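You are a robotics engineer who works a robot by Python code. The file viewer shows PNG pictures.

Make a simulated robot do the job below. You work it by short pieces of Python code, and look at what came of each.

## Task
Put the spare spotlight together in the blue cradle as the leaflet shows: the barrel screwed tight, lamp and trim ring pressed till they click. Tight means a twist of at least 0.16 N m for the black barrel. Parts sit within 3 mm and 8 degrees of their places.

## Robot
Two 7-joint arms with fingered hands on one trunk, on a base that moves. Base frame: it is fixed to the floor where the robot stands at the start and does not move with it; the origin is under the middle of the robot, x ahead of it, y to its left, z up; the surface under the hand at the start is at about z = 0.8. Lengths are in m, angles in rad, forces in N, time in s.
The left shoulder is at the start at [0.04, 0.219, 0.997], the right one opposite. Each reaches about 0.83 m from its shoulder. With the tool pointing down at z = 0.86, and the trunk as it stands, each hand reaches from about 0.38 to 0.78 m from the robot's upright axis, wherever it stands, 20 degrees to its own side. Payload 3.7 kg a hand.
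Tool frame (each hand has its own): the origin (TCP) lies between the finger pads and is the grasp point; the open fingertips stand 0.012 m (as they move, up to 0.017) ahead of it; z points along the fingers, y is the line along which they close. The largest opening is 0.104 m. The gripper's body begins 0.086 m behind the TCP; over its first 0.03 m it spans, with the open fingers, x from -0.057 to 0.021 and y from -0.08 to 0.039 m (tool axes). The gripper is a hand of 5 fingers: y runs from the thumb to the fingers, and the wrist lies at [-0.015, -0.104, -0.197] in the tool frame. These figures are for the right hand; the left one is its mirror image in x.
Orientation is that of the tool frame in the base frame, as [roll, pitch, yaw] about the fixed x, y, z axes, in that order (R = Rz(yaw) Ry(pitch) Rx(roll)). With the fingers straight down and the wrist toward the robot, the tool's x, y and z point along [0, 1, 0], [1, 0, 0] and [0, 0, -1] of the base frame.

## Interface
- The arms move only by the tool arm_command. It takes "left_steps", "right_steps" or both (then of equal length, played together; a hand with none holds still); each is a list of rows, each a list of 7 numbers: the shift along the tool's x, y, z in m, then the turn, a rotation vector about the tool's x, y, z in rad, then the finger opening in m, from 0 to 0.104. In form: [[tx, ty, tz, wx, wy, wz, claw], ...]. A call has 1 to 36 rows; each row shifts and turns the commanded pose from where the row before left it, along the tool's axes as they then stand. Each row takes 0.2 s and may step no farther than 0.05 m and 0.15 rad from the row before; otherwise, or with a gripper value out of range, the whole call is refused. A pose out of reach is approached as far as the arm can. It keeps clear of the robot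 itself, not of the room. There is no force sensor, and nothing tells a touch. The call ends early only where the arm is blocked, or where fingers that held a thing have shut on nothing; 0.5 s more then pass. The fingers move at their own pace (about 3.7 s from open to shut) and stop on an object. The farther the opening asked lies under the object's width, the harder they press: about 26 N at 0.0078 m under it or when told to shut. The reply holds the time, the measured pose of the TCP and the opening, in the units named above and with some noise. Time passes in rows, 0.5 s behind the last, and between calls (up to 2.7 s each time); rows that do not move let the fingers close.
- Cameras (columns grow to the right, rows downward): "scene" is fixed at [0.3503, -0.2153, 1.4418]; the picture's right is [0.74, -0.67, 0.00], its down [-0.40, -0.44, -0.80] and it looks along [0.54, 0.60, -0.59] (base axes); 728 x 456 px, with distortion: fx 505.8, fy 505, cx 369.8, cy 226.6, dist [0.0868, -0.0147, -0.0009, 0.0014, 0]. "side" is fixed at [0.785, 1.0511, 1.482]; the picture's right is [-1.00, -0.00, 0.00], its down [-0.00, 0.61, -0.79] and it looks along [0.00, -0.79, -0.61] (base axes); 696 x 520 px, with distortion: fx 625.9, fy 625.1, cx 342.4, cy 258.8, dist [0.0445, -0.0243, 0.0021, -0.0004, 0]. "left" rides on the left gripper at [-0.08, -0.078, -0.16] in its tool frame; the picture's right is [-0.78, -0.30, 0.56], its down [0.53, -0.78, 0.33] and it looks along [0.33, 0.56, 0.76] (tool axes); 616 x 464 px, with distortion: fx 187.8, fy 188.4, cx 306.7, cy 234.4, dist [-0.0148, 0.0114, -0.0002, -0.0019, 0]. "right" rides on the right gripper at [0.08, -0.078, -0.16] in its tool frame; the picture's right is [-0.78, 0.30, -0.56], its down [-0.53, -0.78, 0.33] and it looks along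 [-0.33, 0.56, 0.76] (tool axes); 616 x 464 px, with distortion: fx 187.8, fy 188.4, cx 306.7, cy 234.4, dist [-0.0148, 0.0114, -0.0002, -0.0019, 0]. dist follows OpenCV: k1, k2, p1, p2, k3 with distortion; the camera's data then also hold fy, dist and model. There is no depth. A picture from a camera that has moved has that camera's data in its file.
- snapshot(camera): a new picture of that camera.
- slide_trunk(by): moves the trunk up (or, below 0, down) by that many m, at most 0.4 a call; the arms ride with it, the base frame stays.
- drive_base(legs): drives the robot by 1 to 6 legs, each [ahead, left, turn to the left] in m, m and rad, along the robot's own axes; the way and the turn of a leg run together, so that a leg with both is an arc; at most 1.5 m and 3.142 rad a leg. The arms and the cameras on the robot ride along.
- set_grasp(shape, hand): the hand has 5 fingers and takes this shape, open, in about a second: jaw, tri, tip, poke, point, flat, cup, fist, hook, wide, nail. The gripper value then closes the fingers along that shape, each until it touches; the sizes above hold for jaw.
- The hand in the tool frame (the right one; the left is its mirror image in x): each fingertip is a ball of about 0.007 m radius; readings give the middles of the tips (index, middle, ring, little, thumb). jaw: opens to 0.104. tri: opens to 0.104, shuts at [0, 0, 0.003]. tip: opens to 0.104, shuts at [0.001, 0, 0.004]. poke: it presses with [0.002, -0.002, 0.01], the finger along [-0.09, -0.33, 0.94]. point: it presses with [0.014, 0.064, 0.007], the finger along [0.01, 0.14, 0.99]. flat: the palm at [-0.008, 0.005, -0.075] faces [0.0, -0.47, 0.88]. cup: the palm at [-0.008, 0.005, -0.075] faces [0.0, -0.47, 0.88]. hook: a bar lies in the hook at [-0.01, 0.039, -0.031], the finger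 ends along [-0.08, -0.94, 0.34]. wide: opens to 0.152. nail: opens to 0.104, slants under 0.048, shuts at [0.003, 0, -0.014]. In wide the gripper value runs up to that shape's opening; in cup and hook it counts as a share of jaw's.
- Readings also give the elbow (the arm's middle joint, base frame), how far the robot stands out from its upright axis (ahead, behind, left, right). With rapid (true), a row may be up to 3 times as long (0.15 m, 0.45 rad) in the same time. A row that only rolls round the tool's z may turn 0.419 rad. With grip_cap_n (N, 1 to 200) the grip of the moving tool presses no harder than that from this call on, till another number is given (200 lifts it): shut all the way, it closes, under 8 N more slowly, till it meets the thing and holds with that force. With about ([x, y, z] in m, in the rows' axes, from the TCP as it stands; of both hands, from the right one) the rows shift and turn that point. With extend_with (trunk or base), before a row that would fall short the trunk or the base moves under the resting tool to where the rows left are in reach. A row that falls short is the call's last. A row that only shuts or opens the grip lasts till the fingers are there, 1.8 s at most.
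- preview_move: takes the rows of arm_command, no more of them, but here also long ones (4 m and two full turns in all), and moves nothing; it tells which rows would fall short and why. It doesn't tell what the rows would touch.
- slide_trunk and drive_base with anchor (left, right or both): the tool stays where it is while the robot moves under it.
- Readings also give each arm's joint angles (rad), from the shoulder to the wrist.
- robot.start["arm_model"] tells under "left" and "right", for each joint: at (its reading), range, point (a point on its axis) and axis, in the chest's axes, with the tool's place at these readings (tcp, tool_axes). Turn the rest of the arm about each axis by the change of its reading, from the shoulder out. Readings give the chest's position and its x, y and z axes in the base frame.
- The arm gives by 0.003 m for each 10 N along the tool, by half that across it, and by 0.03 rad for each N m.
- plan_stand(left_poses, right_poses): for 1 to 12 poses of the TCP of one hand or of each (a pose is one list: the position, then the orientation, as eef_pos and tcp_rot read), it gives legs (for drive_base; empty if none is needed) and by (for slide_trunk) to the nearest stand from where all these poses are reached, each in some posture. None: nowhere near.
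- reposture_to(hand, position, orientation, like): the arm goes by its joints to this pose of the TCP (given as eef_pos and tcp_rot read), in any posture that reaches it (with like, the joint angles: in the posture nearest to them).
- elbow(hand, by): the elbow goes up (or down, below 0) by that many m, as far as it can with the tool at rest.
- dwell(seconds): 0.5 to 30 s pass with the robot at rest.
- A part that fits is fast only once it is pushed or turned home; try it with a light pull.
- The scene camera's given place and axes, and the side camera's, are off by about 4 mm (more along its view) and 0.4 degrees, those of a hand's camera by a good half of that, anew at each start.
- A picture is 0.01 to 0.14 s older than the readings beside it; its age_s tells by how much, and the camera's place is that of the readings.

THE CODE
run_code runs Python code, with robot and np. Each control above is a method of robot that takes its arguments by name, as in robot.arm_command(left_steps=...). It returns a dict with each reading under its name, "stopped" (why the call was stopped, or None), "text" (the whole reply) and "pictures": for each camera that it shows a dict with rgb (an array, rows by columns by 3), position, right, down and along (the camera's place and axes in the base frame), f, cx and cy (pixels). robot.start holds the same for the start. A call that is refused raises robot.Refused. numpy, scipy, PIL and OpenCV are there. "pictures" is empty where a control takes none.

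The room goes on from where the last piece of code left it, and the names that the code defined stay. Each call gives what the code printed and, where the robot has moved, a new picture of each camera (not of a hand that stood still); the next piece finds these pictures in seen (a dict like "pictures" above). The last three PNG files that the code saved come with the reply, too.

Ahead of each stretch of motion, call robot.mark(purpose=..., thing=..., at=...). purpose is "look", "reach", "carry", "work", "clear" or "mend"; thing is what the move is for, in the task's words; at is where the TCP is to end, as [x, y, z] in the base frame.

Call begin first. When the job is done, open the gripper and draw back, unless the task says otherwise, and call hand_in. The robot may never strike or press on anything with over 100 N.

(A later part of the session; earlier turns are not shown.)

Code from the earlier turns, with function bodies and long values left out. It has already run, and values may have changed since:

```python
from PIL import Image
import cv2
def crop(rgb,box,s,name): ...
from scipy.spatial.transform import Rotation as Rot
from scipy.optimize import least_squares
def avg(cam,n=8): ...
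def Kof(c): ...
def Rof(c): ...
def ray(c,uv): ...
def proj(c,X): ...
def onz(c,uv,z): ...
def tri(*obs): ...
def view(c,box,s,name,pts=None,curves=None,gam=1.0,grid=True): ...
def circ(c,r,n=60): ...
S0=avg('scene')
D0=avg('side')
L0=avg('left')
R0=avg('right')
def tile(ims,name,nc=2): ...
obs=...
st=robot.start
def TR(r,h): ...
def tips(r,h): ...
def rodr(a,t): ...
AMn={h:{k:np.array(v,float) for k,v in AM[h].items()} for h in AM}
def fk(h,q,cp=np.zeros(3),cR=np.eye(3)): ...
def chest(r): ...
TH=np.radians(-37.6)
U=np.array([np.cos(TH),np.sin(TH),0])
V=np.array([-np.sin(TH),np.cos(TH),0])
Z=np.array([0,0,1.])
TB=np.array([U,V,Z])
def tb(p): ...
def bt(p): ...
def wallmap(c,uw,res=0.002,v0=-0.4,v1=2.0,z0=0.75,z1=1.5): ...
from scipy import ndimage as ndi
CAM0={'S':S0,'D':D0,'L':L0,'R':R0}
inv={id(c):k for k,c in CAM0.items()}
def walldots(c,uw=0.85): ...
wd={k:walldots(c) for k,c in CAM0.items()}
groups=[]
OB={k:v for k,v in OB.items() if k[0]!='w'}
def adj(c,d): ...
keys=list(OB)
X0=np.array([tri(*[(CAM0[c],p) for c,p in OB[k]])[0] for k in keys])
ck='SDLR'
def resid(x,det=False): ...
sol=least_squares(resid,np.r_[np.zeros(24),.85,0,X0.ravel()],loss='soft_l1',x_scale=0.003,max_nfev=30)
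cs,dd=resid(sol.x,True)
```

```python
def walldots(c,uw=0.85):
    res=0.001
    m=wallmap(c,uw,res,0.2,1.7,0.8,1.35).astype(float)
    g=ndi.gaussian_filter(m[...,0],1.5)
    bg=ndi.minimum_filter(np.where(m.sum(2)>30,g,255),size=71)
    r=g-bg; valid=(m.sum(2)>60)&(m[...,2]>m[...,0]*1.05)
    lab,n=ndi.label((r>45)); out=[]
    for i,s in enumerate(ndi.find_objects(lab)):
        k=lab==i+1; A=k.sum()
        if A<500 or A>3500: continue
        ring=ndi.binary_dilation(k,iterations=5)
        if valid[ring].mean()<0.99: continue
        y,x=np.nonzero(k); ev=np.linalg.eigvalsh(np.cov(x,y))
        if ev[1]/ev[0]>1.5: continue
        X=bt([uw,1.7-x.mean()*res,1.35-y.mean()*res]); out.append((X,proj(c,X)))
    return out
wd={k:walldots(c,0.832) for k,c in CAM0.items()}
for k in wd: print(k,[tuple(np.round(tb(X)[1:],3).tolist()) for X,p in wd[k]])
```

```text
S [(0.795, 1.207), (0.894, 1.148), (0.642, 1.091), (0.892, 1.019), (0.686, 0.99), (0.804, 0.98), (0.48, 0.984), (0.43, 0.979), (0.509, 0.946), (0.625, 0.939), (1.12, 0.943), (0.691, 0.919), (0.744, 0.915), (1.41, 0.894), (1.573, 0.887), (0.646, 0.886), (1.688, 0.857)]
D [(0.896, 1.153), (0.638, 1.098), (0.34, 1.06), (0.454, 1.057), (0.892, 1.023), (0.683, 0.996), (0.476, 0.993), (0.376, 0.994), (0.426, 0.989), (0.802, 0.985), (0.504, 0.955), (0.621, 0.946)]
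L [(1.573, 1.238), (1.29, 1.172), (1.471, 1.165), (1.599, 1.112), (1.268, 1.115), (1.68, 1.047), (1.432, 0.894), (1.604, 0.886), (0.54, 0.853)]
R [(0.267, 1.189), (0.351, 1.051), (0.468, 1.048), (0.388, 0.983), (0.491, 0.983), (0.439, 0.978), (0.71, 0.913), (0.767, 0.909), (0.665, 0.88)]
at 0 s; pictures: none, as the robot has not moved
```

```python
groups=[]
for k,l in wd.items():
    for X,p in l:
        ds=[np.linalg.norm(g['X']-X) if k not in [a for a,b in g['o']] else 9 for g in groups]
        if ds and min(ds)<0.033: groups[int(np.argmin(ds))]['o'].append((k,p))
        else: groups.append({'X':X,'o':[(k,p)]})
OB={k:v for k,v in OB.items() if k[0]!='w'}
OB['monBL']=OB['monBL'][:2]
for i,g in enumerate(groups):
    if len(g['o'])>1: OB['w%d'%i]=g['o']
keys=list(OB); X0=np.array([tri(*[(CAM0[c],p) for c,p in OB[k]])[0] for k in keys])
sol=least_squares(resid,np.r_[np.zeros(24),.83,0,X0.ravel()],x_scale=0.003,max_nfev=30)
cs,dd=resid(sol.x,True)
print(sol.x[:24].reshape(4,6),sol.x[24:26])
for k in keys: print(k,[c for c,p in OB[k]],tb(dd[k][0]),np.round(np.ravel(dd[k][1]),1))
CAL=dict(zip(['scene','side','left','right'],sol.x[:24].reshape(4,6)))
S,D,L,Rr=[cs[k] for k in 'SDLR']
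tile([view(S,(140,240,290,360),5,None,pts=proj(S,tips(st,'left')),gam=.6),view(D,(470,100,620,220),5,None,pts=proj(D,tips(st,'left')),gam=.6),
view(L,(240,190,390,350),4,None,pts=proj(L,tips(st,'left')),gam=.6),view(Rr,(250,190,400,350),4,None,pts=proj(Rr,tips(st,'right')),gam=.5)],'a.png')
```

```text
[[ 0.0004  0.0003 -0.0027  0.0012 -0.0081 -0.0076]
 [-0.001  -0.0002  0.0047 -0.0028  0.0034  0.    ]
 [-0.0013  0.0011  0.0017 -0.003   0.0001 -0.0002]
 [ 0.0008  0.0004  0.     -0.0007  0.0054  0.0013]] [ 0.8228 -0.0034]
lTL ['D', 'S', 'L'] [0.5966 0.9248 1.0671] [ 0.1  0.1  0.  -0.1  0.  -0.1]
lTR ['D', 'S'] [0.5988 0.5039 1.0671] [-0. -0. -0.  0.]
lBR ['D', 'S', 'L', 'R'] [0.4478 0.5045 0.8067] [-0.  -0.2 -0.4 -0.3  0.1  0.1  0.2  0.1]
lBL ['D', 'S'] [0.4456 0.9253 0.807 ] [-0.   0.1  0.   0.2]
s1 ['D', 'S'] [0.3353 0.9322 0.8142] [0. 0. 0. 0.]
s2 ['D', 'S'] [0.4091 0.9323 0.8142] [ 0.  -0.   0.  -0.1]
s3 ['D', 'S'] [0.3357 0.8232 0.8142] [-0.2 -0.1 -0.2  0.1]
s4 ['D', 'S'] [0.41   0.8237 0.8142] [ 0.2  0.2  0.4 -0.1]
ring ['D', 'S', 'L'] [0.3338 0.5186 0.817 ] [ 0.1 -0.   0.2  0.1 -0.2  0.1]
lamp ['D', 'S'] [0.3895 1.0421 0.8704] [-0.1 -0.1 -0.2  0.2]
lens ['D', 'S'] [0.4907 1.0415 0.8244] [-0.  -0.  -0.1  0.1]
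barrel ['D', 'S'] [0.3621 0.737  0.8438] [-0.1 -0.  -0.1  0. ]
stemtip ['S', 'L', 'R'] [0.7168 0.5178 0.8244] [-0.  -0.  -0.  -0.   0.   0.1]
monTL ['S', 'R'] [0.6579 0.4051 1.0703] [ 0.4  0.2 -0.5 -0.2]
monBL ['S', 'R'] [0.6449 0.3865 0.929 ] [-0.2 -0.1  0.3  0.2]
foot ['S', 'R', 'L'] [0.6406 0.5058 0.8033] [ 0.3  0.2 -0.4 -0.4  0.   0.1]
boxT ['R', 'L'] [0.606  0.3551 0.8588] [-0.1  0.1 -0.1 -0.1]
w1 ['S', 'D'] [0.8227 0.8966 1.1513] [-0.1 -0.2  0.1  0.1]
w2 ['S', 'D'] [0.8233 0.6408 1.0962] [ 0.  0. -0.  0.]
w3 ['S', 'D'] [0.8225 0.893  1.0228] [-0.   0.1 -0.1 -0.1]
w4 ['S', 'D'] [0.8232 0.6848 0.9952] [-0.   0.  -0.1 -0. ]
w5 ['S', 'D'] [0.8228 0.8039 0.9846] [-0.   0.1 -0.  -0.1]
w6 ['S', 'D', 'R'] [0.8238 0.4788 0.9912] [ 0.  -0.1  0.   0.1  0.1  0.1]
w7 ['S', 'D', 'R'] [0.8242 0.4284 0.9865] [-0.1 -0.1  0.1 -0.   0.1  0.2]
w8 ['S', 'D'] [0.8237 0.5074 0.9532] [ 0. -0. -0.  0.]
w9 ['S', 'D'] [0.8234 0.623  0.945 ] [ 0. -0.  0.  0.]
w11 ['S', 'R'] [0.8232 0.6895 0.9245] [-0.   0.2  0.  -0.2]
w12 ['S', 'R'] [0.823  0.7433 0.9206] [-0.  -0.1  0.   0.1]
w13 ['S', 'L'] [0.8207 1.4207 0.8941] [ 0.1 -0.1  0.   0.1]
w14 ['S', 'L'] [0.8201 1.5899 0.8856] [ 0.1 -0.1  0.1  0.1]
w15 ['S', 'R'] [0.8233 0.6449 0.8926] [-0.1 -0.1  0.2  0.1]
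w17 ['D', 'R'] [0.8243 0.3433 1.0568] [ 0.   0.1  0.1 -0. ]
w18 ['D', 'R'] [0.8239 0.4574 1.0542] [ 0.  0.  0. -0.]
w19 ['D', 'R'] [0.8242 0.3792 0.9915] [-0.1  0.   0.1  0. ]
at 0 s; pictures: a.png
```

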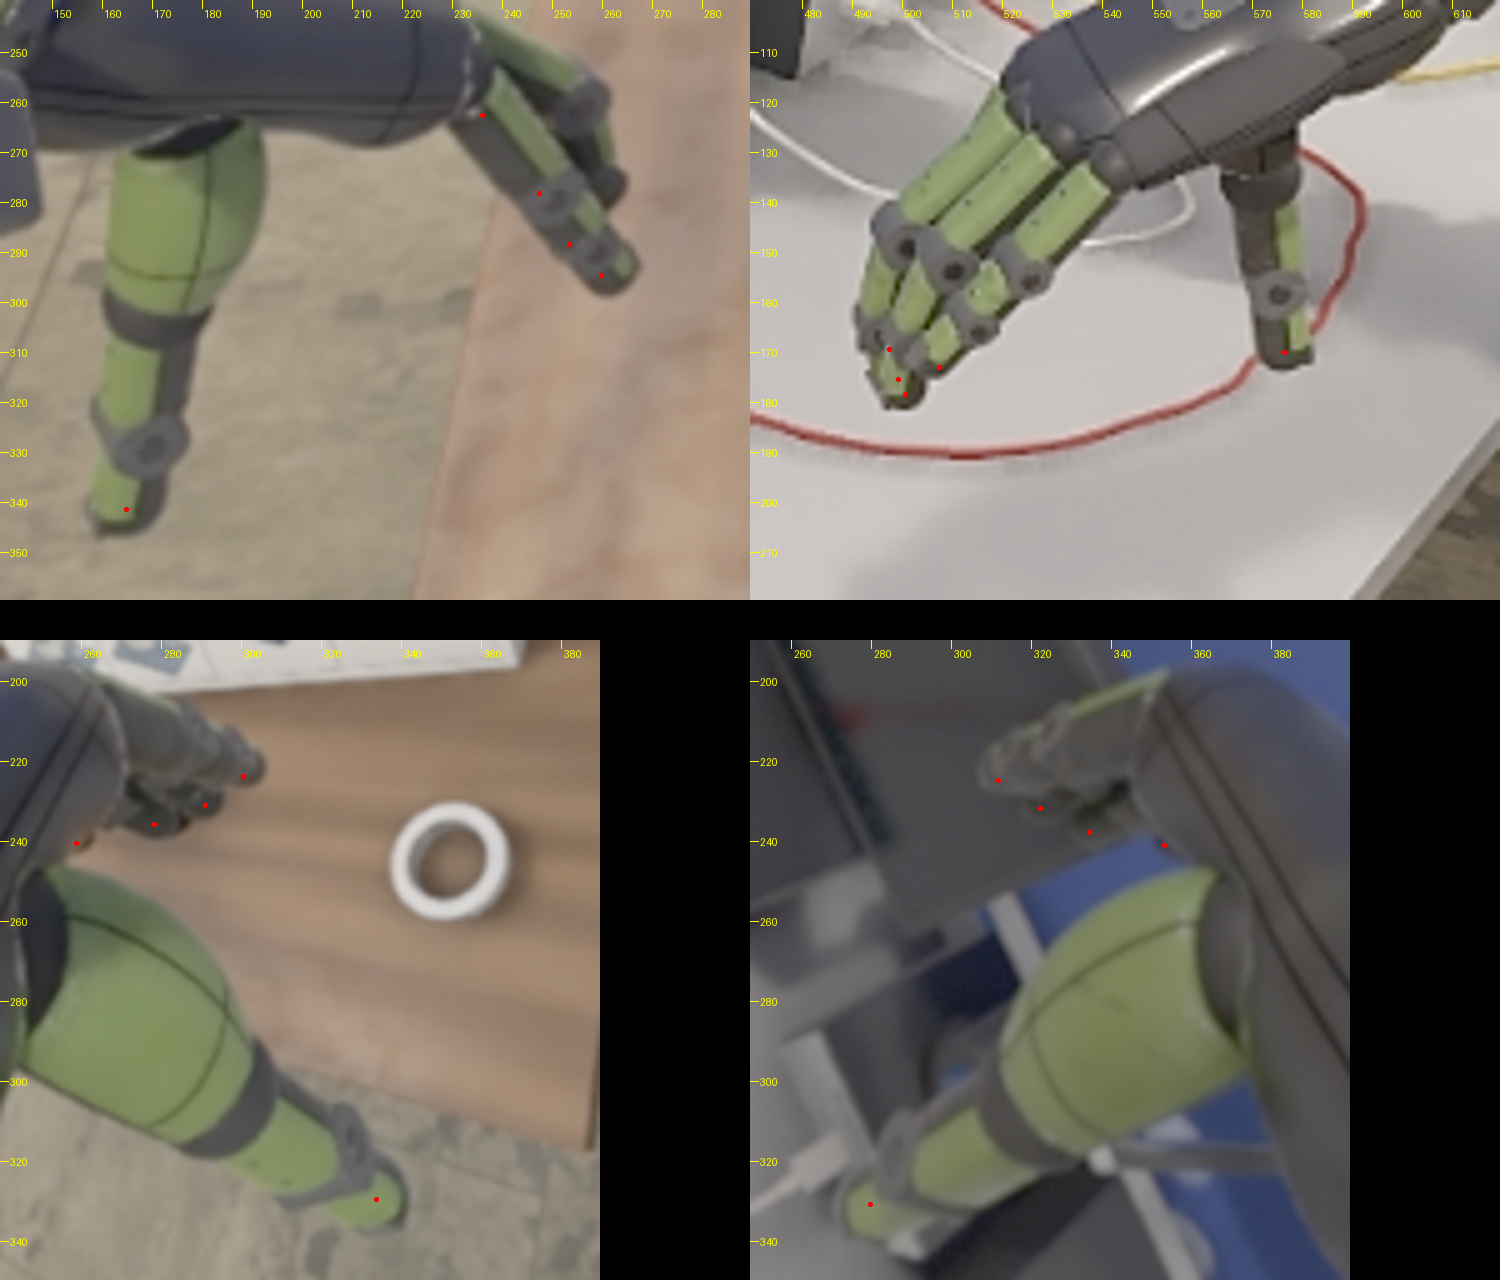

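```python
TH=np.radians(-37.4); U=np.array([np.cos(TH),np.sin(TH),0]);V=np.array([-np.sin(TH),np.cos(TH),0]);TB=np.array([U,V,Z])
def px(box0,s,pts): return np.array(box0)+(np.array(pts,float)+.5)/s-.5
def fitcirc(ob,x0,fixz=None):
    def f(x):
        z=x[2] if fixz is None else fixz
        return np.concatenate([np.linalg.norm(onz(c,p,z)[:,:2]-x[:2],axis=1)-x[3] for c,p in ob]+[[0 if fixz is None else x[2]-fixz]])
    s=least_squares(f,x0); return s.x,np.std(s.fun)
# cradle ring
ci=fitcirc([(D,px((245,290),8,[(290,745),(470,598),(641,725),(460,871),(350,635),(590,632),(340,832),(600,815)])),(S,px((290,205),12,[(239,250),(420,141),(587,235),(290,178),(540,178),(410,345)]))],[.85,.48,.82,.03])
co=fitcirc([(D,px((245,290),8,[(241,745),(689,722),(460,908),(300,855),(620,848)]))],[.85,.48,.82,.04],ci[0][2])
print('cradle',ci,co,tb(ci[0][:3]))
bo=fitcirc([(D,px((245,290),8,[(884,185),(1040,78),(1202,192),(1040,299),(930,110),(1160,112),(930,265),(1150,272)])),(S,px((290,205),12,[(134,750),(335,610),(521,725),(310,872),(200,648),(470,650),(190,845),(470,820)]))],[.74,.36,.84,.03])
bi=fitcirc([(D,px((245,290),8,[(903,185),(1183,192),(1040,285),(1040,90)])),(S,px((290,205),12,[(154,750),(335,626),(503,725),(310,852)]))],[.74,.36,.84,.03],bo[0][2])
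print('barrel',bo,bi)
ro=fitcirc([(S,px((268,352),10,[(73,290),(300,94),(488,240),(260,440),(140,155),(440,135),(420,372),(125,400)])),(D,px((432,236),10,[(122,262),(280,160),(481,283),(320,380),(180,345),(420,197)])),(L,px((323,215),10,[(147,310),(305,157),(441,290),(280,450)]))],[.58,.2,.815,.03])
ri=fitcirc([(S,px((268,352),10,[(133,278),(298,141),(429,250),(265,388)])),(D,px((432,236),10,[(172,260),(285,191),(431,280),(320,348)])),(L,px((323,215),10,[(189,310),(302,199),(390,290),(280,400)]))],[.58,.2,.815,.03])
print('ring',ro,ri)
lo=fitcirc([(D,px((100,370),7,[(596,425),(770,286),(895,395),(720,537),(650,325),(860,315),(840,492),(625,500)])),(S,px((300,155),12,[(238,175),(375,105),(494,165),(350,240)]))],[.95,.58,.87,.025])
le=fitcirc([(D,px((100,370),7,[(258,305),(430,170),(546,260),(375,400),(310,212),(515,198),(490,355),(285,368)])),(S,px((300,155),12,[(769,355),(905,283),(890,431),(810,303),(810,410),(990,302)]))],[1.03,.52,.82,.025])
print('lamp',lo,'lens',le)
ho=fitcirc([(S,px((525,290),12,[(276,270),(410,160),(560,190),(660,265),(560,466),(400,425),(310,350),(310,195)])),(L,px((335,62),10,[(230,152),(280,195),(150,322),(230,270),(160,190)])),(Rr,px((190,40),7,[(240,385),(280,358),(388,450),(355,487),(280,455),(350,388)]))],[.93,.01,.85,.026])
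print('housing',ho,tb(ho[0][:3]))
def cy(x,z,r): return circ([x[0],x[1],z],r)
hc=ho[0]
cur=[cy(hc,hc[2],hc[3]),cy(hc,0.802,0.029),cy(hc,hc[2]-.01,0.029)]
tile([view(S,(525,290,605,370),8,None,curves=cur,gam=.7),view(L,(335,70,385,120),12,None,curves=cur,gam=.7),view(Rr,(205,85,255,135),12,None,curves=cur,gam=.6)],'a.png')
cur=[cy(ci[0],ci[0][2],ci[0][3]),cy(ci[0],ci[0][2],co[0][3]),cy(ci[0],.812,co[0][3]),cy(ci[0],.812,ci[0][3]),cy(bo[0],bo[0][2],bo[0][3]),cy(bo[0],.802,bo[0][3]),cy(bo[0],bo[0][2]-.012,.0215)]
tile([view(D,(265,290,405,420),7,None,curves=cur,gam=.55),view(S,(290,205,360,300),9,None,curves=cur,gam=.5)],'b.png')
```

```text
cradle (array([0.8386, 0.4772, 0.8246, 0.0297]), np.float64(0.00042880924666469794)) (array([0.8387, 0.4768, 0.8246, 0.0378]), np.float64(0.0002918862696460717)) [0.3764 0.8884 0.8246]
barrel (array([0.7366, 0.3631, 0.8444, 0.0296]), np.float64(0.0005067839042018432)) (array([0.737 , 0.363 , 0.8444, 0.0261]), np.float64(0.0003387932764118646))
ring (array([0.5813, 0.208 , 0.8177, 0.0305]), np.float64(0.00047975491884633126)) (array([0.5814, 0.2078, 0.8177, 0.0215]), np.float64(0.00033730517071021434))
lamp (array([0.9442, 0.5874, 0.8696, 0.0248]), np.float64(0.0005091432476783876)) lens (array([1.024 , 0.5256, 0.8251, 0.0262]), np.float64(0.000581941184344187))
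housing (array([0.9588, 0.0029, 0.8477, 0.0275]), np.float64(0.0012262817804931186)) [0.7599 0.5847 0.8477]
at 0 s; pictures: a.png, b.png
```

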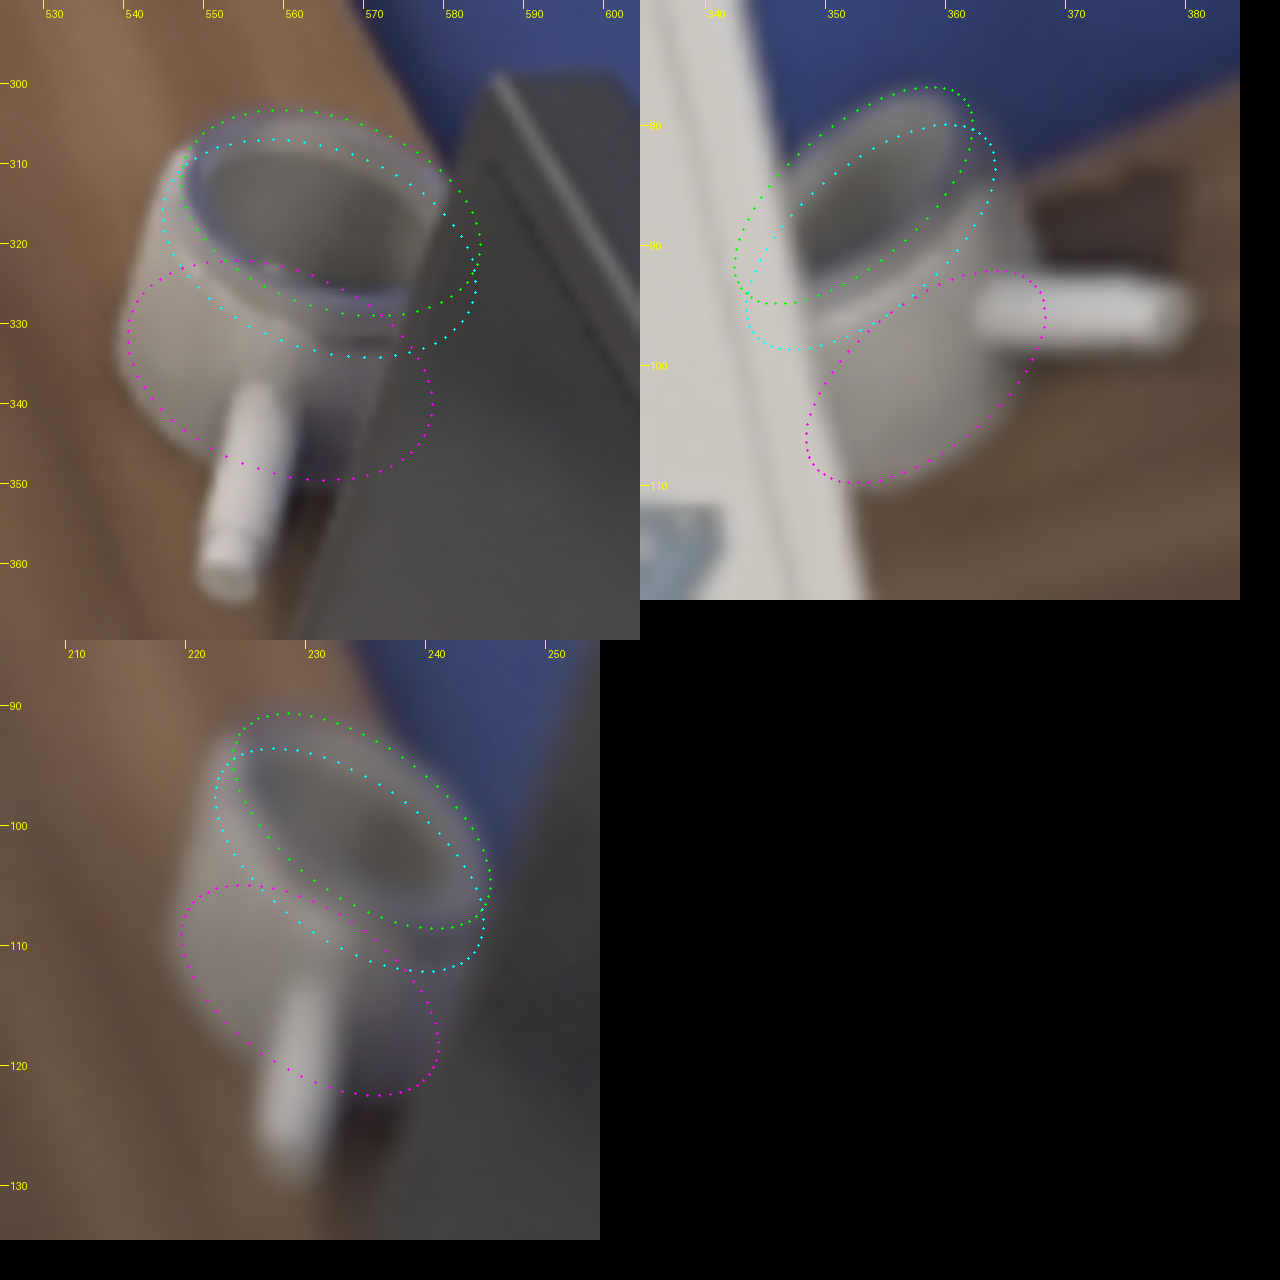

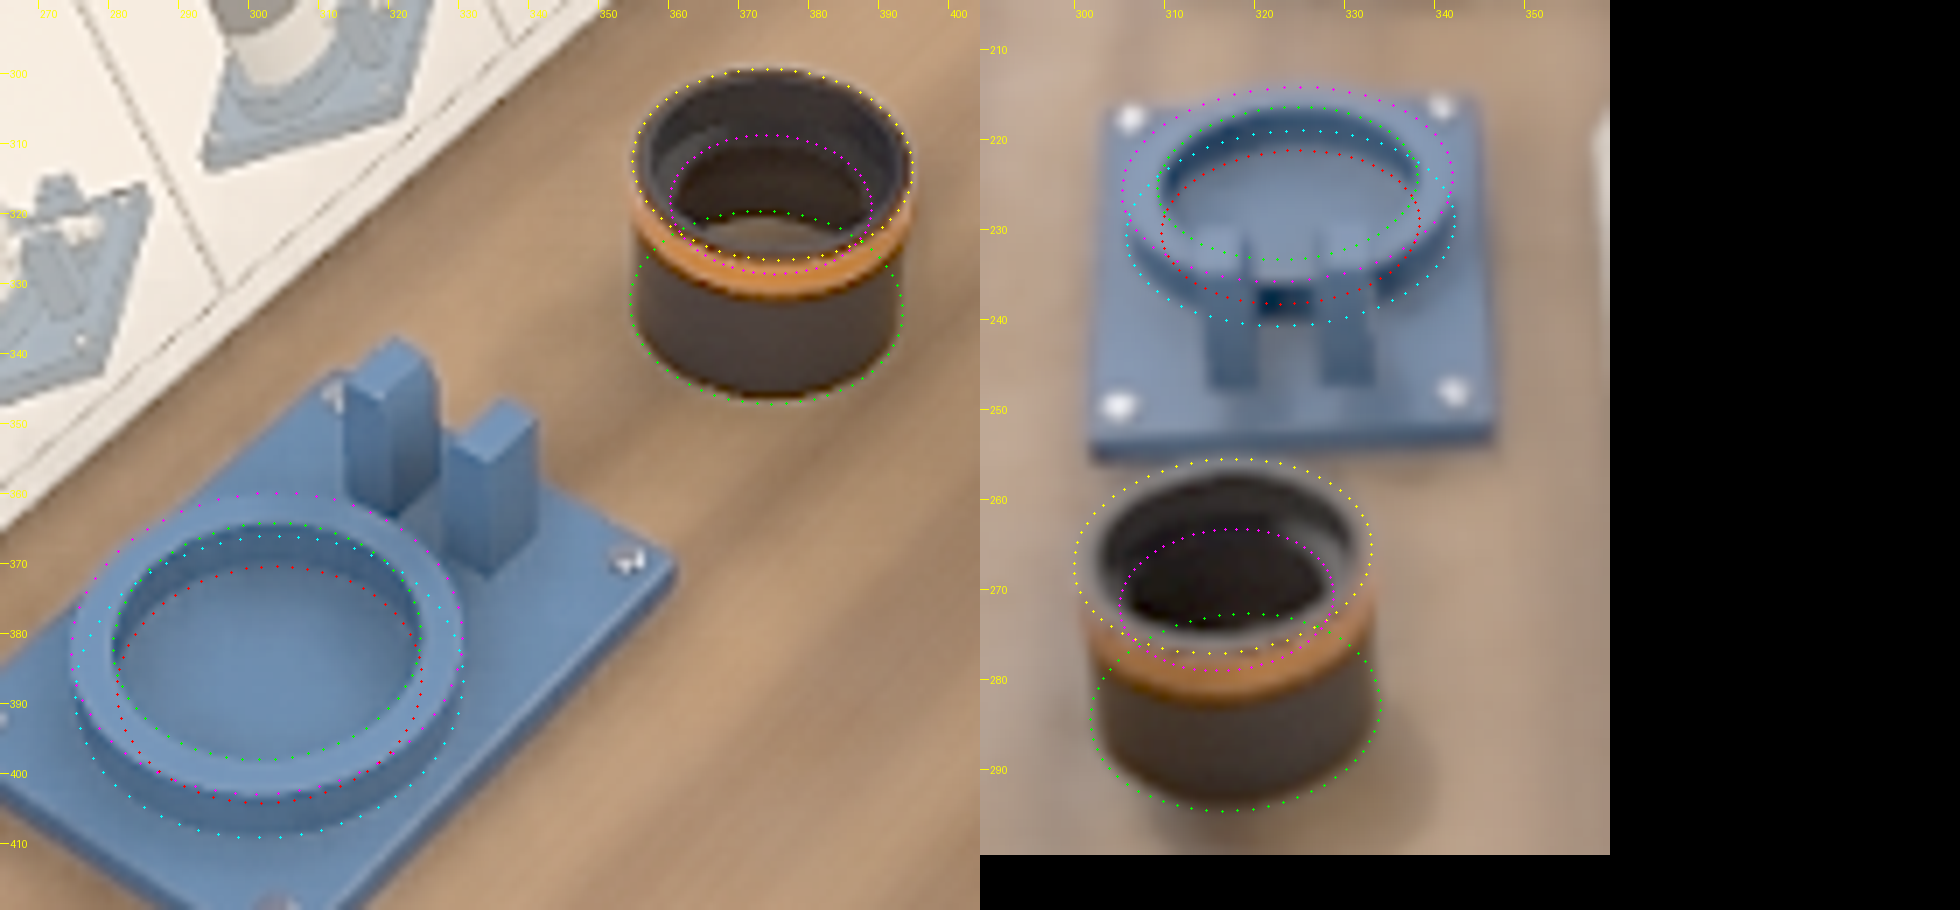

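```python
view(D,(420,240,696,520),5,'a.png',gam=.7)
view(L,(370,300,616,464),5,'b.png',gam=.6)
for n,p in dict(pole1=(122,112),pole2=(224,110),pole3=(251,39),wallf=(90,150),wallf2=(170,37)).items(): print(n,tb(onz(S,p,0)))
print('leg',tb(onz(D,(620,281),0)),tb(onz(D,(477,507),0)))
for z in (0.05,0.15,0.2,.25):
    print(z,onz(D,[(548,385),(560,345),(575,330),(552,420),(580,458),(620,478),(680,487)],z)[:,:2].tolist())
try:
    r=robot.preview_move(right_steps=[[0,0,-0.05,0,0,0,0.1]]); print(r)
except Exception as e: print(e)
```

```text
pole1 [-1.013   3.3999  0.    ]
pole2 [-0.3495  3.4088  0.    ]
pole3 [-0.3431  5.023   0.    ]
wallf [-1.0278  2.859   0.    ]
wallf2 [-1.0905  5.0931  0.    ]
leg [ 0.2547 -0.7149  0.    ] [0.2471 0.4048 0.    ]
0.05 [[0.17924108706039188, -0.18501494203657498], [0.0992608657610613, -0.3477851008736965], [0.032665321689208215, -0.4151944096220832], [0.2010653101713682, -0.05971349671200321], [0.16051522950077246, 0.06084039345880343], [0.07701324115427066, 0.11810681792588174], [-0.06376108721247886, 0.14134592078418817]]
0.15 [[0.22169256292830675, -0.09879608720867505], [0.14730839377143878, -0.25017755167496647], [0.08537240341208419, -0.3128703692644761], [0.2419897898830623, 0.01773827282692264], [0.2042769152382471, 0.12985725441142149], [0.12661738985565107, 0.1831168645421054], [-0.004307247311668538, 0.20472997500846235]]
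0.2 [[0.2429183008622643, -0.0556866597947252], [0.17133215777662758, -0.20137377707560145], [0.11172594427352234, -0.2617083490856724], [0.2624520297389096, 0.0564641575963859], [0.22615775810698446, 0.16436568488773062], [0.15141946420634123, 0.2156218878502172], [0.02541967263873668, 0.2364220021205996]]
0.25 [[0.26414403879622184, -0.012577232380775127], [0.19535592178181627, -0.15257000247623642], [0.13807948513496038, -0.21054632890686875], [0.28291426959475674, 0.09519004236584905], [0.24803860097572195, 0.19887411536403976], [0.1762215385570316, 0.24812691115832908], [0.055146592589141896, 0.26811402923273686]]
{'stopped': None, 'text': 'every row is in reach\nright fingertips at the last pose, as now bent (base frame): [[0.592, -0.241, 1.105], [0.593, -0.258, 1.104], [0.593, -0.275, 1.108], [0.591, -0.29, 1.127], [0.475, -0.247, 1.106]]', 'every row is in reach': '', 'right fingertips at the last pose, as now bent (base frame)': [[0.592, -0.241, 1.105], [0.593, -0.258, 1.104], [0.593, -0.275, 1.108], [0.591, -0.29, 1.127], [0.475, -0.247, 1.106]], 'pictures': {}}
at 0 s; pictures: scene, side, a.png, b.png
```

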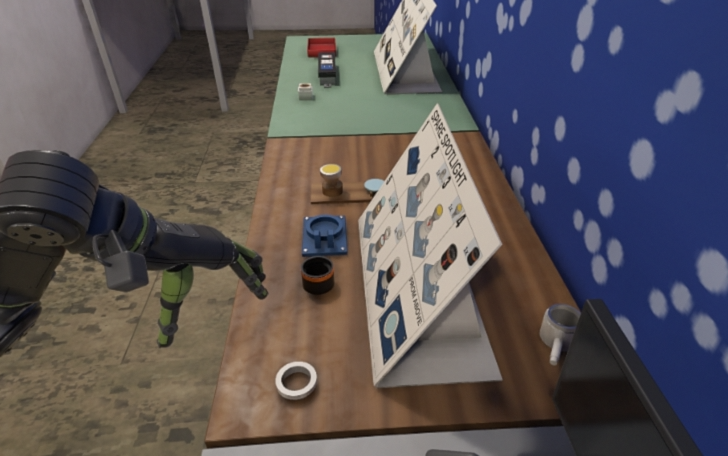

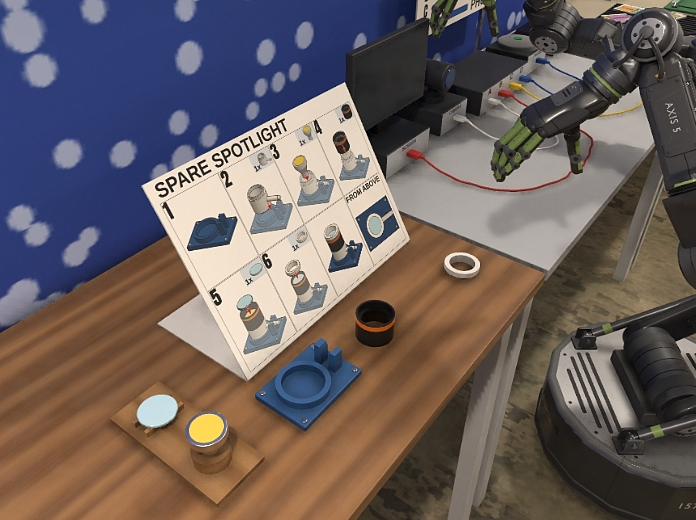

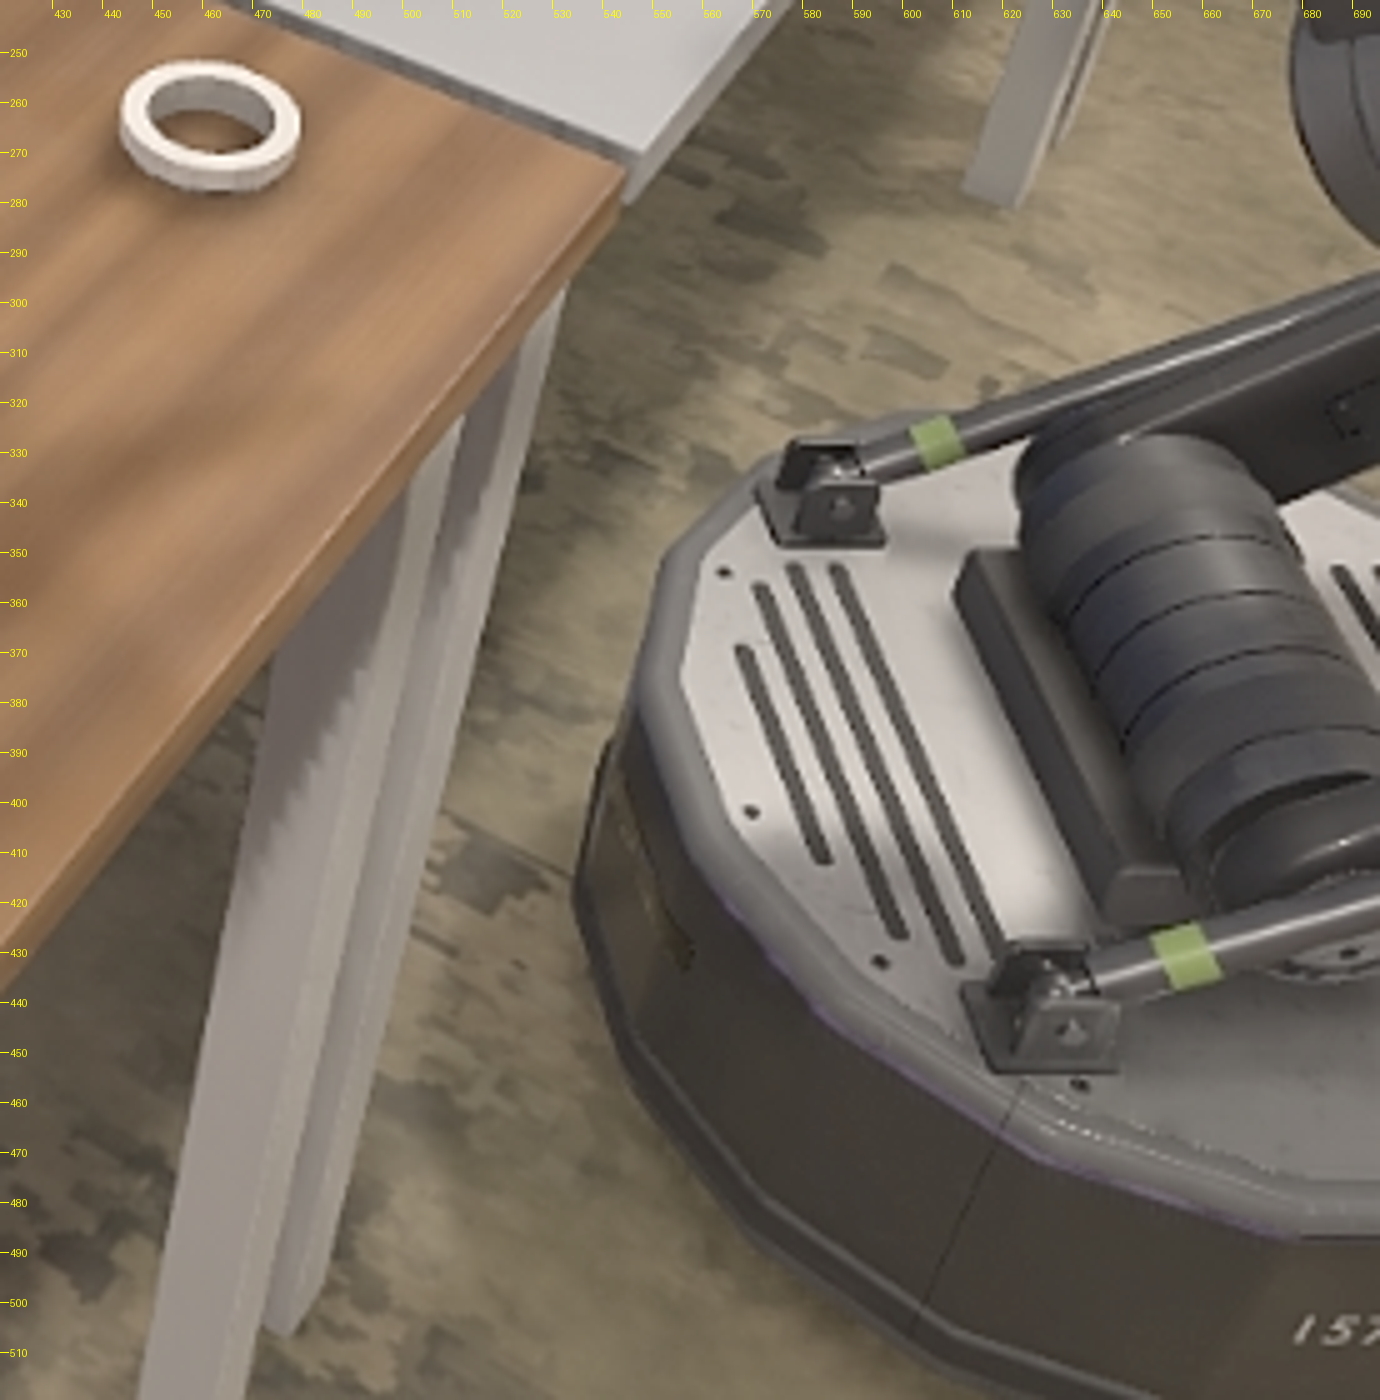

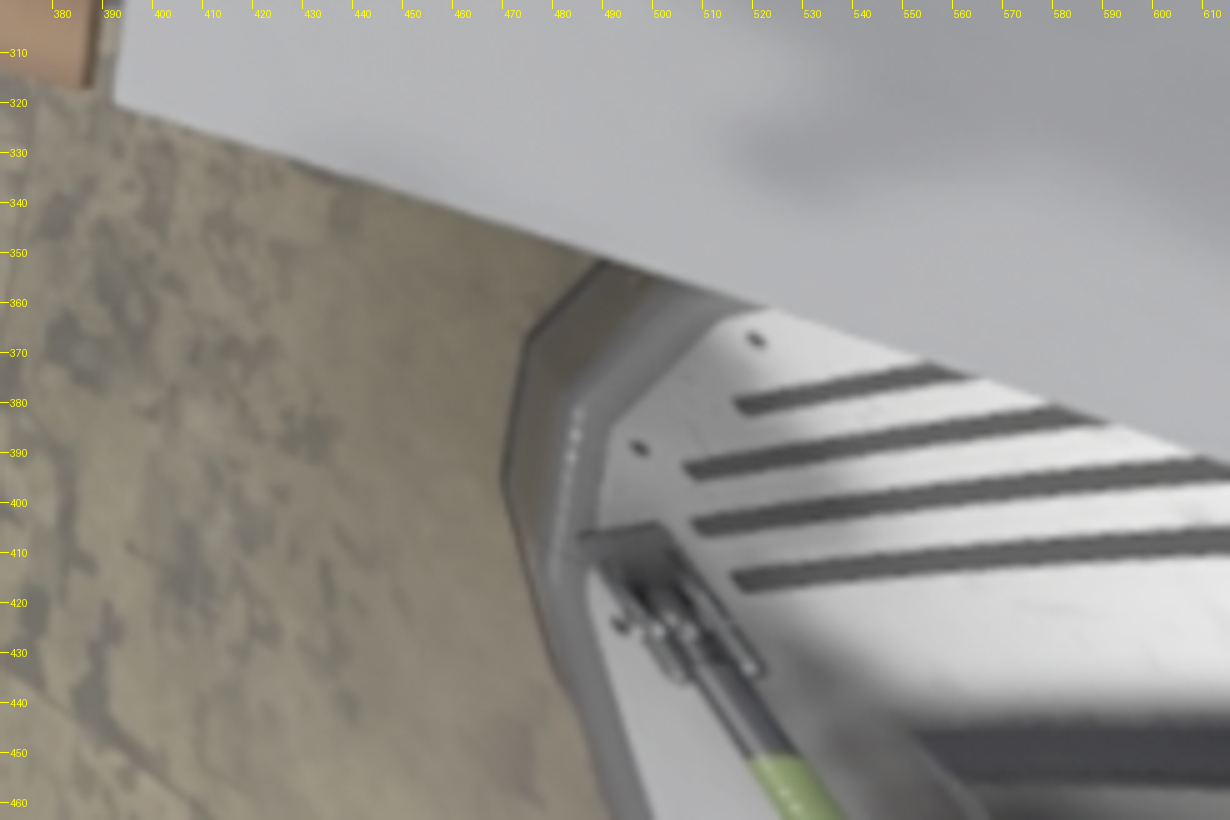

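```python
import time
for k in ['lTL','lTR','lBL','lBR','monTL','boxT','foot','stemtip']: print(k,tb(dd[k][0]))
print('mon right top',tb(onz(D,(428,19),1.07)),tb(onz(D,(352,54),1.07)),tb(onz(D,(346.5,52.5),1.07)),tb(onz(S,(602,299),1.07)))
print('edge',tb(onz(D,[(544.5,275),(349,519)],.803)))
def boxsd(P,c,hs,R=None):
    Q=P-c
    if R is not None: Q=Q@R
    q=np.abs(Q)-hs; return np.linalg.norm(np.maximum(q,0),axis=1)+np.minimum(q.max(1),0)
def aabb(lo,hi): lo=np.array(lo);hi=np.array(hi); return ((lo+hi)/2,(hi-lo)/2,None)
la=np.radians(30); LR=np.array([[np.cos(la),0,np.sin(la)],[0,1,0],[-np.sin(la),0,np.cos(la)]])
OBS={'wall':aabb([.825,-2,0],[1.5,3,3]),'leaf':(np.array([.5255,.713,.9365]),np.array([.004,.212,.153]),LR),
 'wedge':aabb([.56,.58,.8],[.625,.85,.95]),'mon':aabb([.655,.12,.86],[.685,.41,1.073]),'mbox':aabb([.6,-.6,.8],[.74,.356,.865]),
 'table':aabb([.22,-2,.77],[.82,3,.803])}
def handsph(h,op=0.08):
    s=1 if h=='right' else -1; w=np.array([-.015,-.104,-.197]); ax=np.array([0,.6,.8]); o=op/2+.007; Lh=[]
    for t in (.04,.065,.09): Lh.append([*(w+ax*t),.035])
    for x in (-.038,-.017,.004):
        for y,z in((-.035,-.115),(-.012,-.095),(.012,-.075),(.025,-.06)): Lh.append([x,y,z,.022])
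    for x,dz in((.008,0),(-.011,0),(-.028,-.003),(-.045,-.02)):
        Lh+= [[x,o,.003+dz,.008],[x,o+.008,-.015+dz*.6,.01],[x,o+.002,-.035+dz*.3,.011]]
    Lh+=[[0,-o,.003,.008],[0,-o,-.02,.011],[0,-o*.9,-.05,.014],[0,-.035,-.075,.018]]
    Lh+=[[.084,-.085,-.17,.026],[.045,-.08,-.165,.018]]
    Lh=np.array(Lh);Lh[:,0]*=s; return Lh
HS={h:handsph(h) for h in('left','right')}
def armsph(h,q,cp,cR,hs=None):
    p,R,pts,axs,Ts=fk(h,q,cp,cR); H=HS[h] if hs is None else hs
    sh,el,fa,wr=pts[1],pts[3],pts[4],pts[5]; e0=sh+(pts[2]-sh)/.095*.3
    A=[[*(sh+(e0-sh)*t),.058] for t in np.linspace(0,1,8)]+[[*el,.068]]+[[*(fa+(wr-fa)*t),.046 if t>0 else .052] for t in np.linspace(-.3,.85,10)]+[[*wr,.052]]
    return p,R,np.r_[np.array(A),np.c_[H[:,:3]@R.T+p,H[:,3]]],pts
def clear(Sp,skip=()):
    return {k:boxsd(Sp[:,:3],*o)-Sp[:,3] for k,o in OBS.items() if k not in skip}
def Rz(a): return rodr(Z,a)
def toolR(a,tilt=0,tx=0):
    a=np.radians(a); R=np.array([[-np.sin(a),np.cos(a),0],[np.cos(a),np.sin(a),0],[0,0,-1.]])
    return R@rodr([0,1,0],np.radians(tilt))@rodr([1,0,0],np.radians(tx))
HP=np.array([.756,.581,.842])
RNG=AMn['left']['range']
def search(h,a,seed,tiltmax=25,umax=0.02):
    rg=np.random.default_rng(seed)
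    def f(x,det=False):
        u,v,hd,z,tl=x[:5];q=x[5:]
        p,R,Sp,pts=armsph(h,q,[u,v,z],Rz(hd)); c=clear(Sp); c['table']=c['table'][:19]; c['wall']=np.r_[c['wall'][:34],c['wall'][34:49]+.03,c['wall'][49:]]
        ep=p-HP; er=Rot.from_matrix(R@toolR(a,np.degrees(tl)).T).as_rotvec()
        leg=boxsd(np.array([[u,v,.1]]),*aabb([.245,.36,0],[.29,.52,.8]))[0]-.27
        if det: return np.linalg.norm(ep),np.linalg.norm(er),{k:round(float(b.min()),3) for k,b in c.items() if b.min()<.08},round(leg,3),pts[3],min(b.min() for b in c.values())
        return np.r_[ep*30,er*5,np.maximum(0,.06-np.array([b.min() for b in c.values()]))*3,max(0,.025-leg)*10,np.maximum(0,np.abs(q-RNG.mean(1))-(np.ptp(RNG,axis=1)/2-.3))*.3,tl*.02,max(0,.6-q[3])*.3]
    lo=np.r_[-.3,-.2,-1.6,.8,-np.radians(tiltmax),RNG[:,0]];hi=np.r_[umax,1.1,1.6,1.225,np.radians(tiltmax),RNG[:,1]]
    x0=lo+(hi-lo)*(0.2+0.6*rg.random(12)); x0[2]=(1 if h=='right' else -1)*rg.random()*1.3; x0[0]=-.02
    s=least_squares(f,x0,bounds=(lo,hi),max_nfev=40)
    return s.cost,s.x,f(s.x,True)
t=time.time()
for h,a in [('left',-60),('left',-30),('right',-60),('right',90)]:
    rs=sorted([search(h,a,s) for s in range(5)],key=lambda r:r[0])
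    for r in rs[:2]: print(h,a,round(r[0],4),r[1].round(2),r[2])
print(time.time()-t)
```

```text
lTL [0.5999 0.9227 1.0671]
lTR [0.6005 0.5018 1.0671]
lBL [0.4488 0.9238 0.807 ]
lBR [0.4495 0.5029 0.8067]
monTL [0.6593 0.4028 1.0703]
boxT [0.6072 0.3529 0.8588]
foot [0.6423 0.5036 0.8033]
stemtip [0.7186 0.5153 0.8244]
mon right top [0.6591 0.1385 1.07  ] [0.663  0.3972 1.07  ] [0.6756 0.3972 1.07  ] [0.6744 0.4019 1.07  ]
edge [[0.2156 0.4457 0.803 ]
 [0.2151 0.9981 0.803 ]]
left -60 0.0202 [ 0.02  0.71 -1.34  1.22 -0.07 -0.15  1.72 -0.92  1.22  0.38  0.35  1.6 ] (np.float64(0.0004917910530767228), np.float64(0.0006398758370459713), {'wall': -0.001, 'leaf': 0.038, 'wedge': 0.046}, np.float64(0.027), array([0.5537, 0.781 , 1.2536]), np.float64(-0.0014879483707576982))
left -60 0.0217 [ 0.02  0.83 -1.46  1.22 -0.02  0.24  1.62 -1.07  1.17  2.59 -0.25 -0.69] (np.float64(0.000595162404906945), np.float64(0.0013750908132042937), {'wall': 0.001, 'leaf': 0.03, 'wedge': 0.041}, np.float64(0.109), array([0.5587, 0.8391, 1.2263]), np.float64(0.0008011102248048005))
left -30 0.0563 [-0.05  0.45 -0.88  1.15  0.24  0.44  1.51 -0.75  1.24  1.24 -0.64  0.21] (np.float64(0.00026507982554917464), np.float64(0.0011540596337216269), {'wall': 0.014, 'leaf': -0.039, 'wedge': 0.038}, np.float64(0.023), array([0.4057, 0.7421, 1.1265]), np.float64(-0.03927986851250631))
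left -30 0.0574 [-0.01  0.18 -0.7   1.16  0.44  0.36  1.62 -1.03  1.02  2.03 -0.28 -0.69] (np.float64(0.0011564581434009354), np.float64(0.0023643391222744237), {'wall': 0.022, 'leaf': -0.039, 'wedge': 0.024, 'mon': 0.072}, np.float64(0.046), array([0.3715, 0.5548, 1.1664]), np.float64(-0.03911840863662128))
right -60 0.0292 [-0.04  0.59  1.2   1.22 -0.01  1.54  1.31 -2.35  0.97 -1.74  1.16 -1.05] (np.float64(0.00037873822654141187), np.float64(0.0013967153232392), {'wall': 0.012, 'leaf': -0.004, 'wedge': 0.059}, np.float64(0.024), array([0.4946, 0.5276, 1.2084]), np.float64(-0.0037829169208782737))
right -60 0.0505 [-0.04  0.87  0.78  1.07  0.27  0.56  1.57 -0.73  1.25 -2.2   1.19 -1.36] (np.float64(0.0004484848371205619), np.float64(0.0011986258624009356), {'wall': 0.056, 'leaf': -0.039, 'wedge': 0.024}, np.float64(0.182), array([0.3762, 0.5277, 1.0719]), np.float64(-0.03925863198122292))
right 90 0.0125 [ 0.02  0.71  1.19  1.21 -0.11  2.23  1.41  2.27  0.86  0.96  1.17  0.67] (np.float64(0.00038478687637639346), np.float64(0.0020489898494420312), {'wall': 0.016, 'leaf': 0.038, 'wedge': 0.076, 'mon': 0.041}, np.float64(0.024), array([0.5434, 0.5776, 1.2239]), np.float64(0.01621866288087983))
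right 90 0.013 [ 0.02  0.71  1.21  1.22 -0.14  0.15  1.65 -1.7   0.86  0.72  1.07  0.71] (np.float64(0.00041063985211369316), np.float64(0.0025869974136491433), {'wall': 0.018, 'leaf': 0.036, 'wedge': 0.074, 'mon': 0.037}, np.float64(0.025), array([0.5344, 0.5529, 1.231 ]), np.float64(0.017723056639170086))
6.195362091064453
at 0 s; pictures: none, as the robot has not moved
```

```python
NM=['upper']*8+['elbow']+['fore']*10+['wrist']+['flange']*3+['palm']*12+['fing']*12+['thumb']*4+['cam']*2
BON=np.r_[np.full(9,-.01),np.zeros(14),np.full(12,.012),np.full(16,.022),np.full(2,.008)]
def search(h,a,seed,tiltmax=45,umax=0.02,txmax=1e-3):
    rg=np.random.default_rng(seed)
    def f(x,det=False):
        u,v,hd,z,tl,tx=x[:6];q=x[6:]
        p,R,Sp,pts=armsph(h,q,[u,v,z],Rz(hd)); c=clear(Sp); c['table'][35:51]+=.025
        ep=p-HP; er=Rot.from_matrix(R@toolR(a,np.degrees(tl),np.degrees(tx)).T).as_rotvec()
        leg=boxsd(np.array([[u,v,.1]]),*aabb([.245,.36,0],[.29,.52,.8]))[0]-.27
        if det: return {k:(NM[(b+BON).argmin()],round(float(b[(b+BON).argmin()]),3)) for k,b in c.items() if (b+BON).min()<.07},round(float(leg),3),pts[3].round(2)
        return np.r_[ep*30,er*5,np.maximum(0,.06-np.array([(b+BON).min() for b in c.values()]))*3,max(0,.03-leg)*10,np.maximum(0,np.abs(q-RNG.mean(1))-(np.ptp(RNG,axis=1)/2-.3))*.3,tl*.02,tx*.05,max(0,.6-q[3])*.3]
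    lo=np.r_[-.3,-.2,-1.6,.8,-np.radians(tiltmax),-np.radians(txmax),RNG[:,0]];hi=np.r_[umax,1.1,1.6,1.225,np.radians(tiltmax),np.radians(txmax),RNG[:,1]]
    x0=lo+(hi-lo)*(0.2+0.6*rg.random(13)); x0[2]=(1 if h=='right' else -1)*rg.random()*1.3; x0[0]=-.02; x0[1]=[.1,.8][seed%2]; x0[3]=[1.2,1.2,1.0][seed%3]
    s=least_squares(f,x0,bounds=(lo,hi),max_nfev=40)
    return s.cost,s.x,f(s.x,True)
t=time.time()
for h,a in [('left',-90),('left',-75),('left',-55),('left',-35),('left',30),('left',60),('left',90),('left',120),('right',-90),('right',-70),('right',-50),('right',0),('right',30),('right',60),('right',90),('right',110),('right',130),('right',-170)]:
    rs=sorted([search(h,a,s) for s in range(8)],key=lambda r:r[0])
    for r in rs[:1]: print(h,a,round(r[0],4),r[1].round(2),r[2])
print(time.time()-t)
```

```text
left -90 0.0079 [ 0.01  0.71 -1.43  1.2   0.14  0.    2.18  1.17  2.29  1.16  1.3   0.93  0.69] ({'wall': ('palm', 0.018), 'leaf': ('fore', 0.044), 'wedge': ('cam', 0.028)}, 0.03, array([0.55, 0.65, 1.25]))
left -75 0.0594 [-0.06  0.45 -0.94  1.06  0.3   0.    1.73  0.71  1.8   0.97  1.98  1.46  0.91] ({'wall': ('fing', 0.012), 'leaf': ('fore', -0.04), 'wedge': ('cam', 0.005)}, 0.033, array([0.45, 0.5 , 1.09]))
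left -55 0.0653 [-0.09  0.69 -0.87  1.21  0.39 -0.    0.9   0.45  0.33  0.58  0.15 -0.83 -0.84] ({'wall': ('fing', 0.003), 'leaf': ('fore', -0.039), 'wedge': ('cam', -0.004)}, 0.103, array([0.37, 0.72, 1.05]))
left -35 0.0538 [-0.    0.19 -0.8   1.04  0.58  0.    1.55  0.66  1.64  1.35  2.38  1.26  0.96] ({'wall': ('fing', 0.0), 'leaf': ('fore', -0.029), 'wedge': ('flange', 0.013), 'mon': ('fore', 0.042)}, 0.03, array([0.5 , 0.29, 1.03]))
left 30 0.0233 [-0.02  0.14 -0.87  1.06  0.27 -0.    0.5   1.01  1.09  0.9  -0.33 -1.34 -0.08] ({'wall': ('palm', 0.016), 'leaf': ('fore', 0.013), 'mon': ('fore', 0.017), 'table': ('elbow', 0.065)}, 0.073, array([0.44, 0.37, 0.94]))
left 60 0.0212 [ 0.01  0.08 -0.81  1.05 -0.13 -0.    0.54  1.05  1.23  0.88 -0.38 -1.34  0.39] ({'wall': ('cam', 0.032), 'leaf': ('fore', 0.007), 'wedge': ('flange', 0.05), 'mon': ('fore', 0.023), 'mbox': ('fore', 0.069), 'table': ('upper', 0.064)}, 0.099, array([0.45, 0.34, 0.94]))
left 90 0.0192 [-0.03  0.06 -0.84  1.07 -0.49  0.    0.36  1.05  1.22  0.79 -0.39 -1.16  1.18] ({'wall': ('cam', 0.049), 'leaf': ('fore', 0.019), 'wedge': ('flange', 0.042), 'mon': ('fore', 0.013), 'table': ('elbow', 0.068)}, 0.138, array([0.41, 0.32, 0.94]))
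left 120 0.042 [ 0.    0.04 -0.69  1.03 -0.59  0.    0.66  1.39 -0.43  0.72  0.48 -1.46  2.25] ({'wall': ('cam', 0.022), 'leaf': ('fore', 0.034), 'wedge': ('palm', 0.041), 'mon': ('fore', -0.027), 'table': ('palm', 0.046)}, 0.131, array([0.41, 0.39, 0.99]))
right -90 0.0566 [-0.1   0.55  1.12  1.13  0.53  0.    1.45  0.41  1.96  0.76  0.57  0.9  -1.02] ({'wall': ('cam', 0.057), 'leaf': ('fore', -0.038), 'wedge': ('wrist', 0.007), 'table': ('palm', 0.05)}, 0.079, array([0.36, 0.68, 1.09]))
right -70 0.057 [-0.05  0.97  0.56  1.21  0.42 -0.    0.92  0.47  1.21  0.72 -0.88 -0.78  0.9 ] ({'wall': ('fing', 0.037), 'leaf': ('fore', -0.04), 'wedge': ('flange', 0.009), 'table': ('fing', 0.045)}, 0.266, array([0.37, 0.79, 1.05]))
right -50 0.0496 [-0.03  0.94  0.84  1.14  0.02 -0.   -0.08  1.16  0.5   0.97  0.47 -1.28  1.04] ({'wall': ('fing', 0.018), 'leaf': ('fore', -0.04), 'wedge': ('fore', 0.034)}, 0.237, array([0.38, 0.64, 1.03]))
right 0 0.0226 [-0.05  0.33  0.86  1.05  0.44  0.    1.11  0.47 -0.15  0.78  0.28 -1.13  0.77] ({'wall': ('fing', 0.004), 'leaf': ('fore', 0.016), 'wedge': ('flange', 0.066), 'mon': ('fore', 0.017), 'table': ('upper', 0.068)}, 0.03, array([0.42, 0.32, 0.94]))
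right 30 0.03 [-0.03  0.25  1.24  1.05  0.13 -0.    1.02  0.62  0.43  0.85  0.05 -1.34  0.  ] ({'wall': ('fing', -0.012), 'leaf': ('fore', 0.013), 'wedge': ('cam', 0.05), 'mon': ('fore', 0.016), 'table': ('upper', 0.065)}, 0.03, array([0.44, 0.37, 0.94]))
right 60 0.0292 [-0.05  0.45  1.03  1.05 -0.07  0.    0.9   0.86  0.13  0.91  0.73 -1.43 -0.62] ({'wall': ('fing', -0.005), 'leaf': ('fore', 0.019), 'wedge': ('cam', 0.035), 'mon': ('fore', 0.009), 'table': ('elbow', 0.064)}, 0.03, array([0.45, 0.39, 0.94]))
right 90 0.0184 [-0.12  0.35  1.11  1.01 -0.65  0.    1.1   0.96 -0.33  0.72  1.02 -1.02 -1.27] ({'wall': ('fing', 0.035), 'leaf': ('fore', 0.018), 'wedge': ('flange', 0.048), 'mon': ('fore', 0.013), 'table': ('upper', 0.068)}, 0.094, array([0.4 , 0.33, 0.94]))
right 110 0.0291 [-0.1   0.51  0.99  1.06 -0.66  0.    0.79  1.05 -0.01  0.74  1.41 -1.26 -1.9 ] ({'wall': ('thumb', 0.043), 'leaf': ('fore', 0.042), 'mon': ('fore', -0.018)}, 0.072, array([0.41, 0.38, 0.96]))
right 130 0.041 [-0.05  0.3   1.31  1.03 -0.61  0.    1.76  0.8   2.05  0.6   1.84  1.46  0.53] ({'wall': ('wrist', 0.027), 'leaf': ('fore', 0.019), 'mon': ('fore', -0.019), 'mbox': ('cam', 0.062)}, 0.03, array([0.46, 0.42, 1.06]))
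right -170 0.1024 [ 0.02  0.72  1.5   1.11  0.6   0.    0.35  1.64 -1.71  0.52 -0.81  1.74  0.13] ({'wall': ('wrist', -0.057), 'leaf': ('elbow', -0.013), 'table': ('palm', 0.045)}, 0.034, array([0.56, 0.72, 1.11]))
33.68440222740173
at 0 s; pictures: none, as the robot has not moved
```

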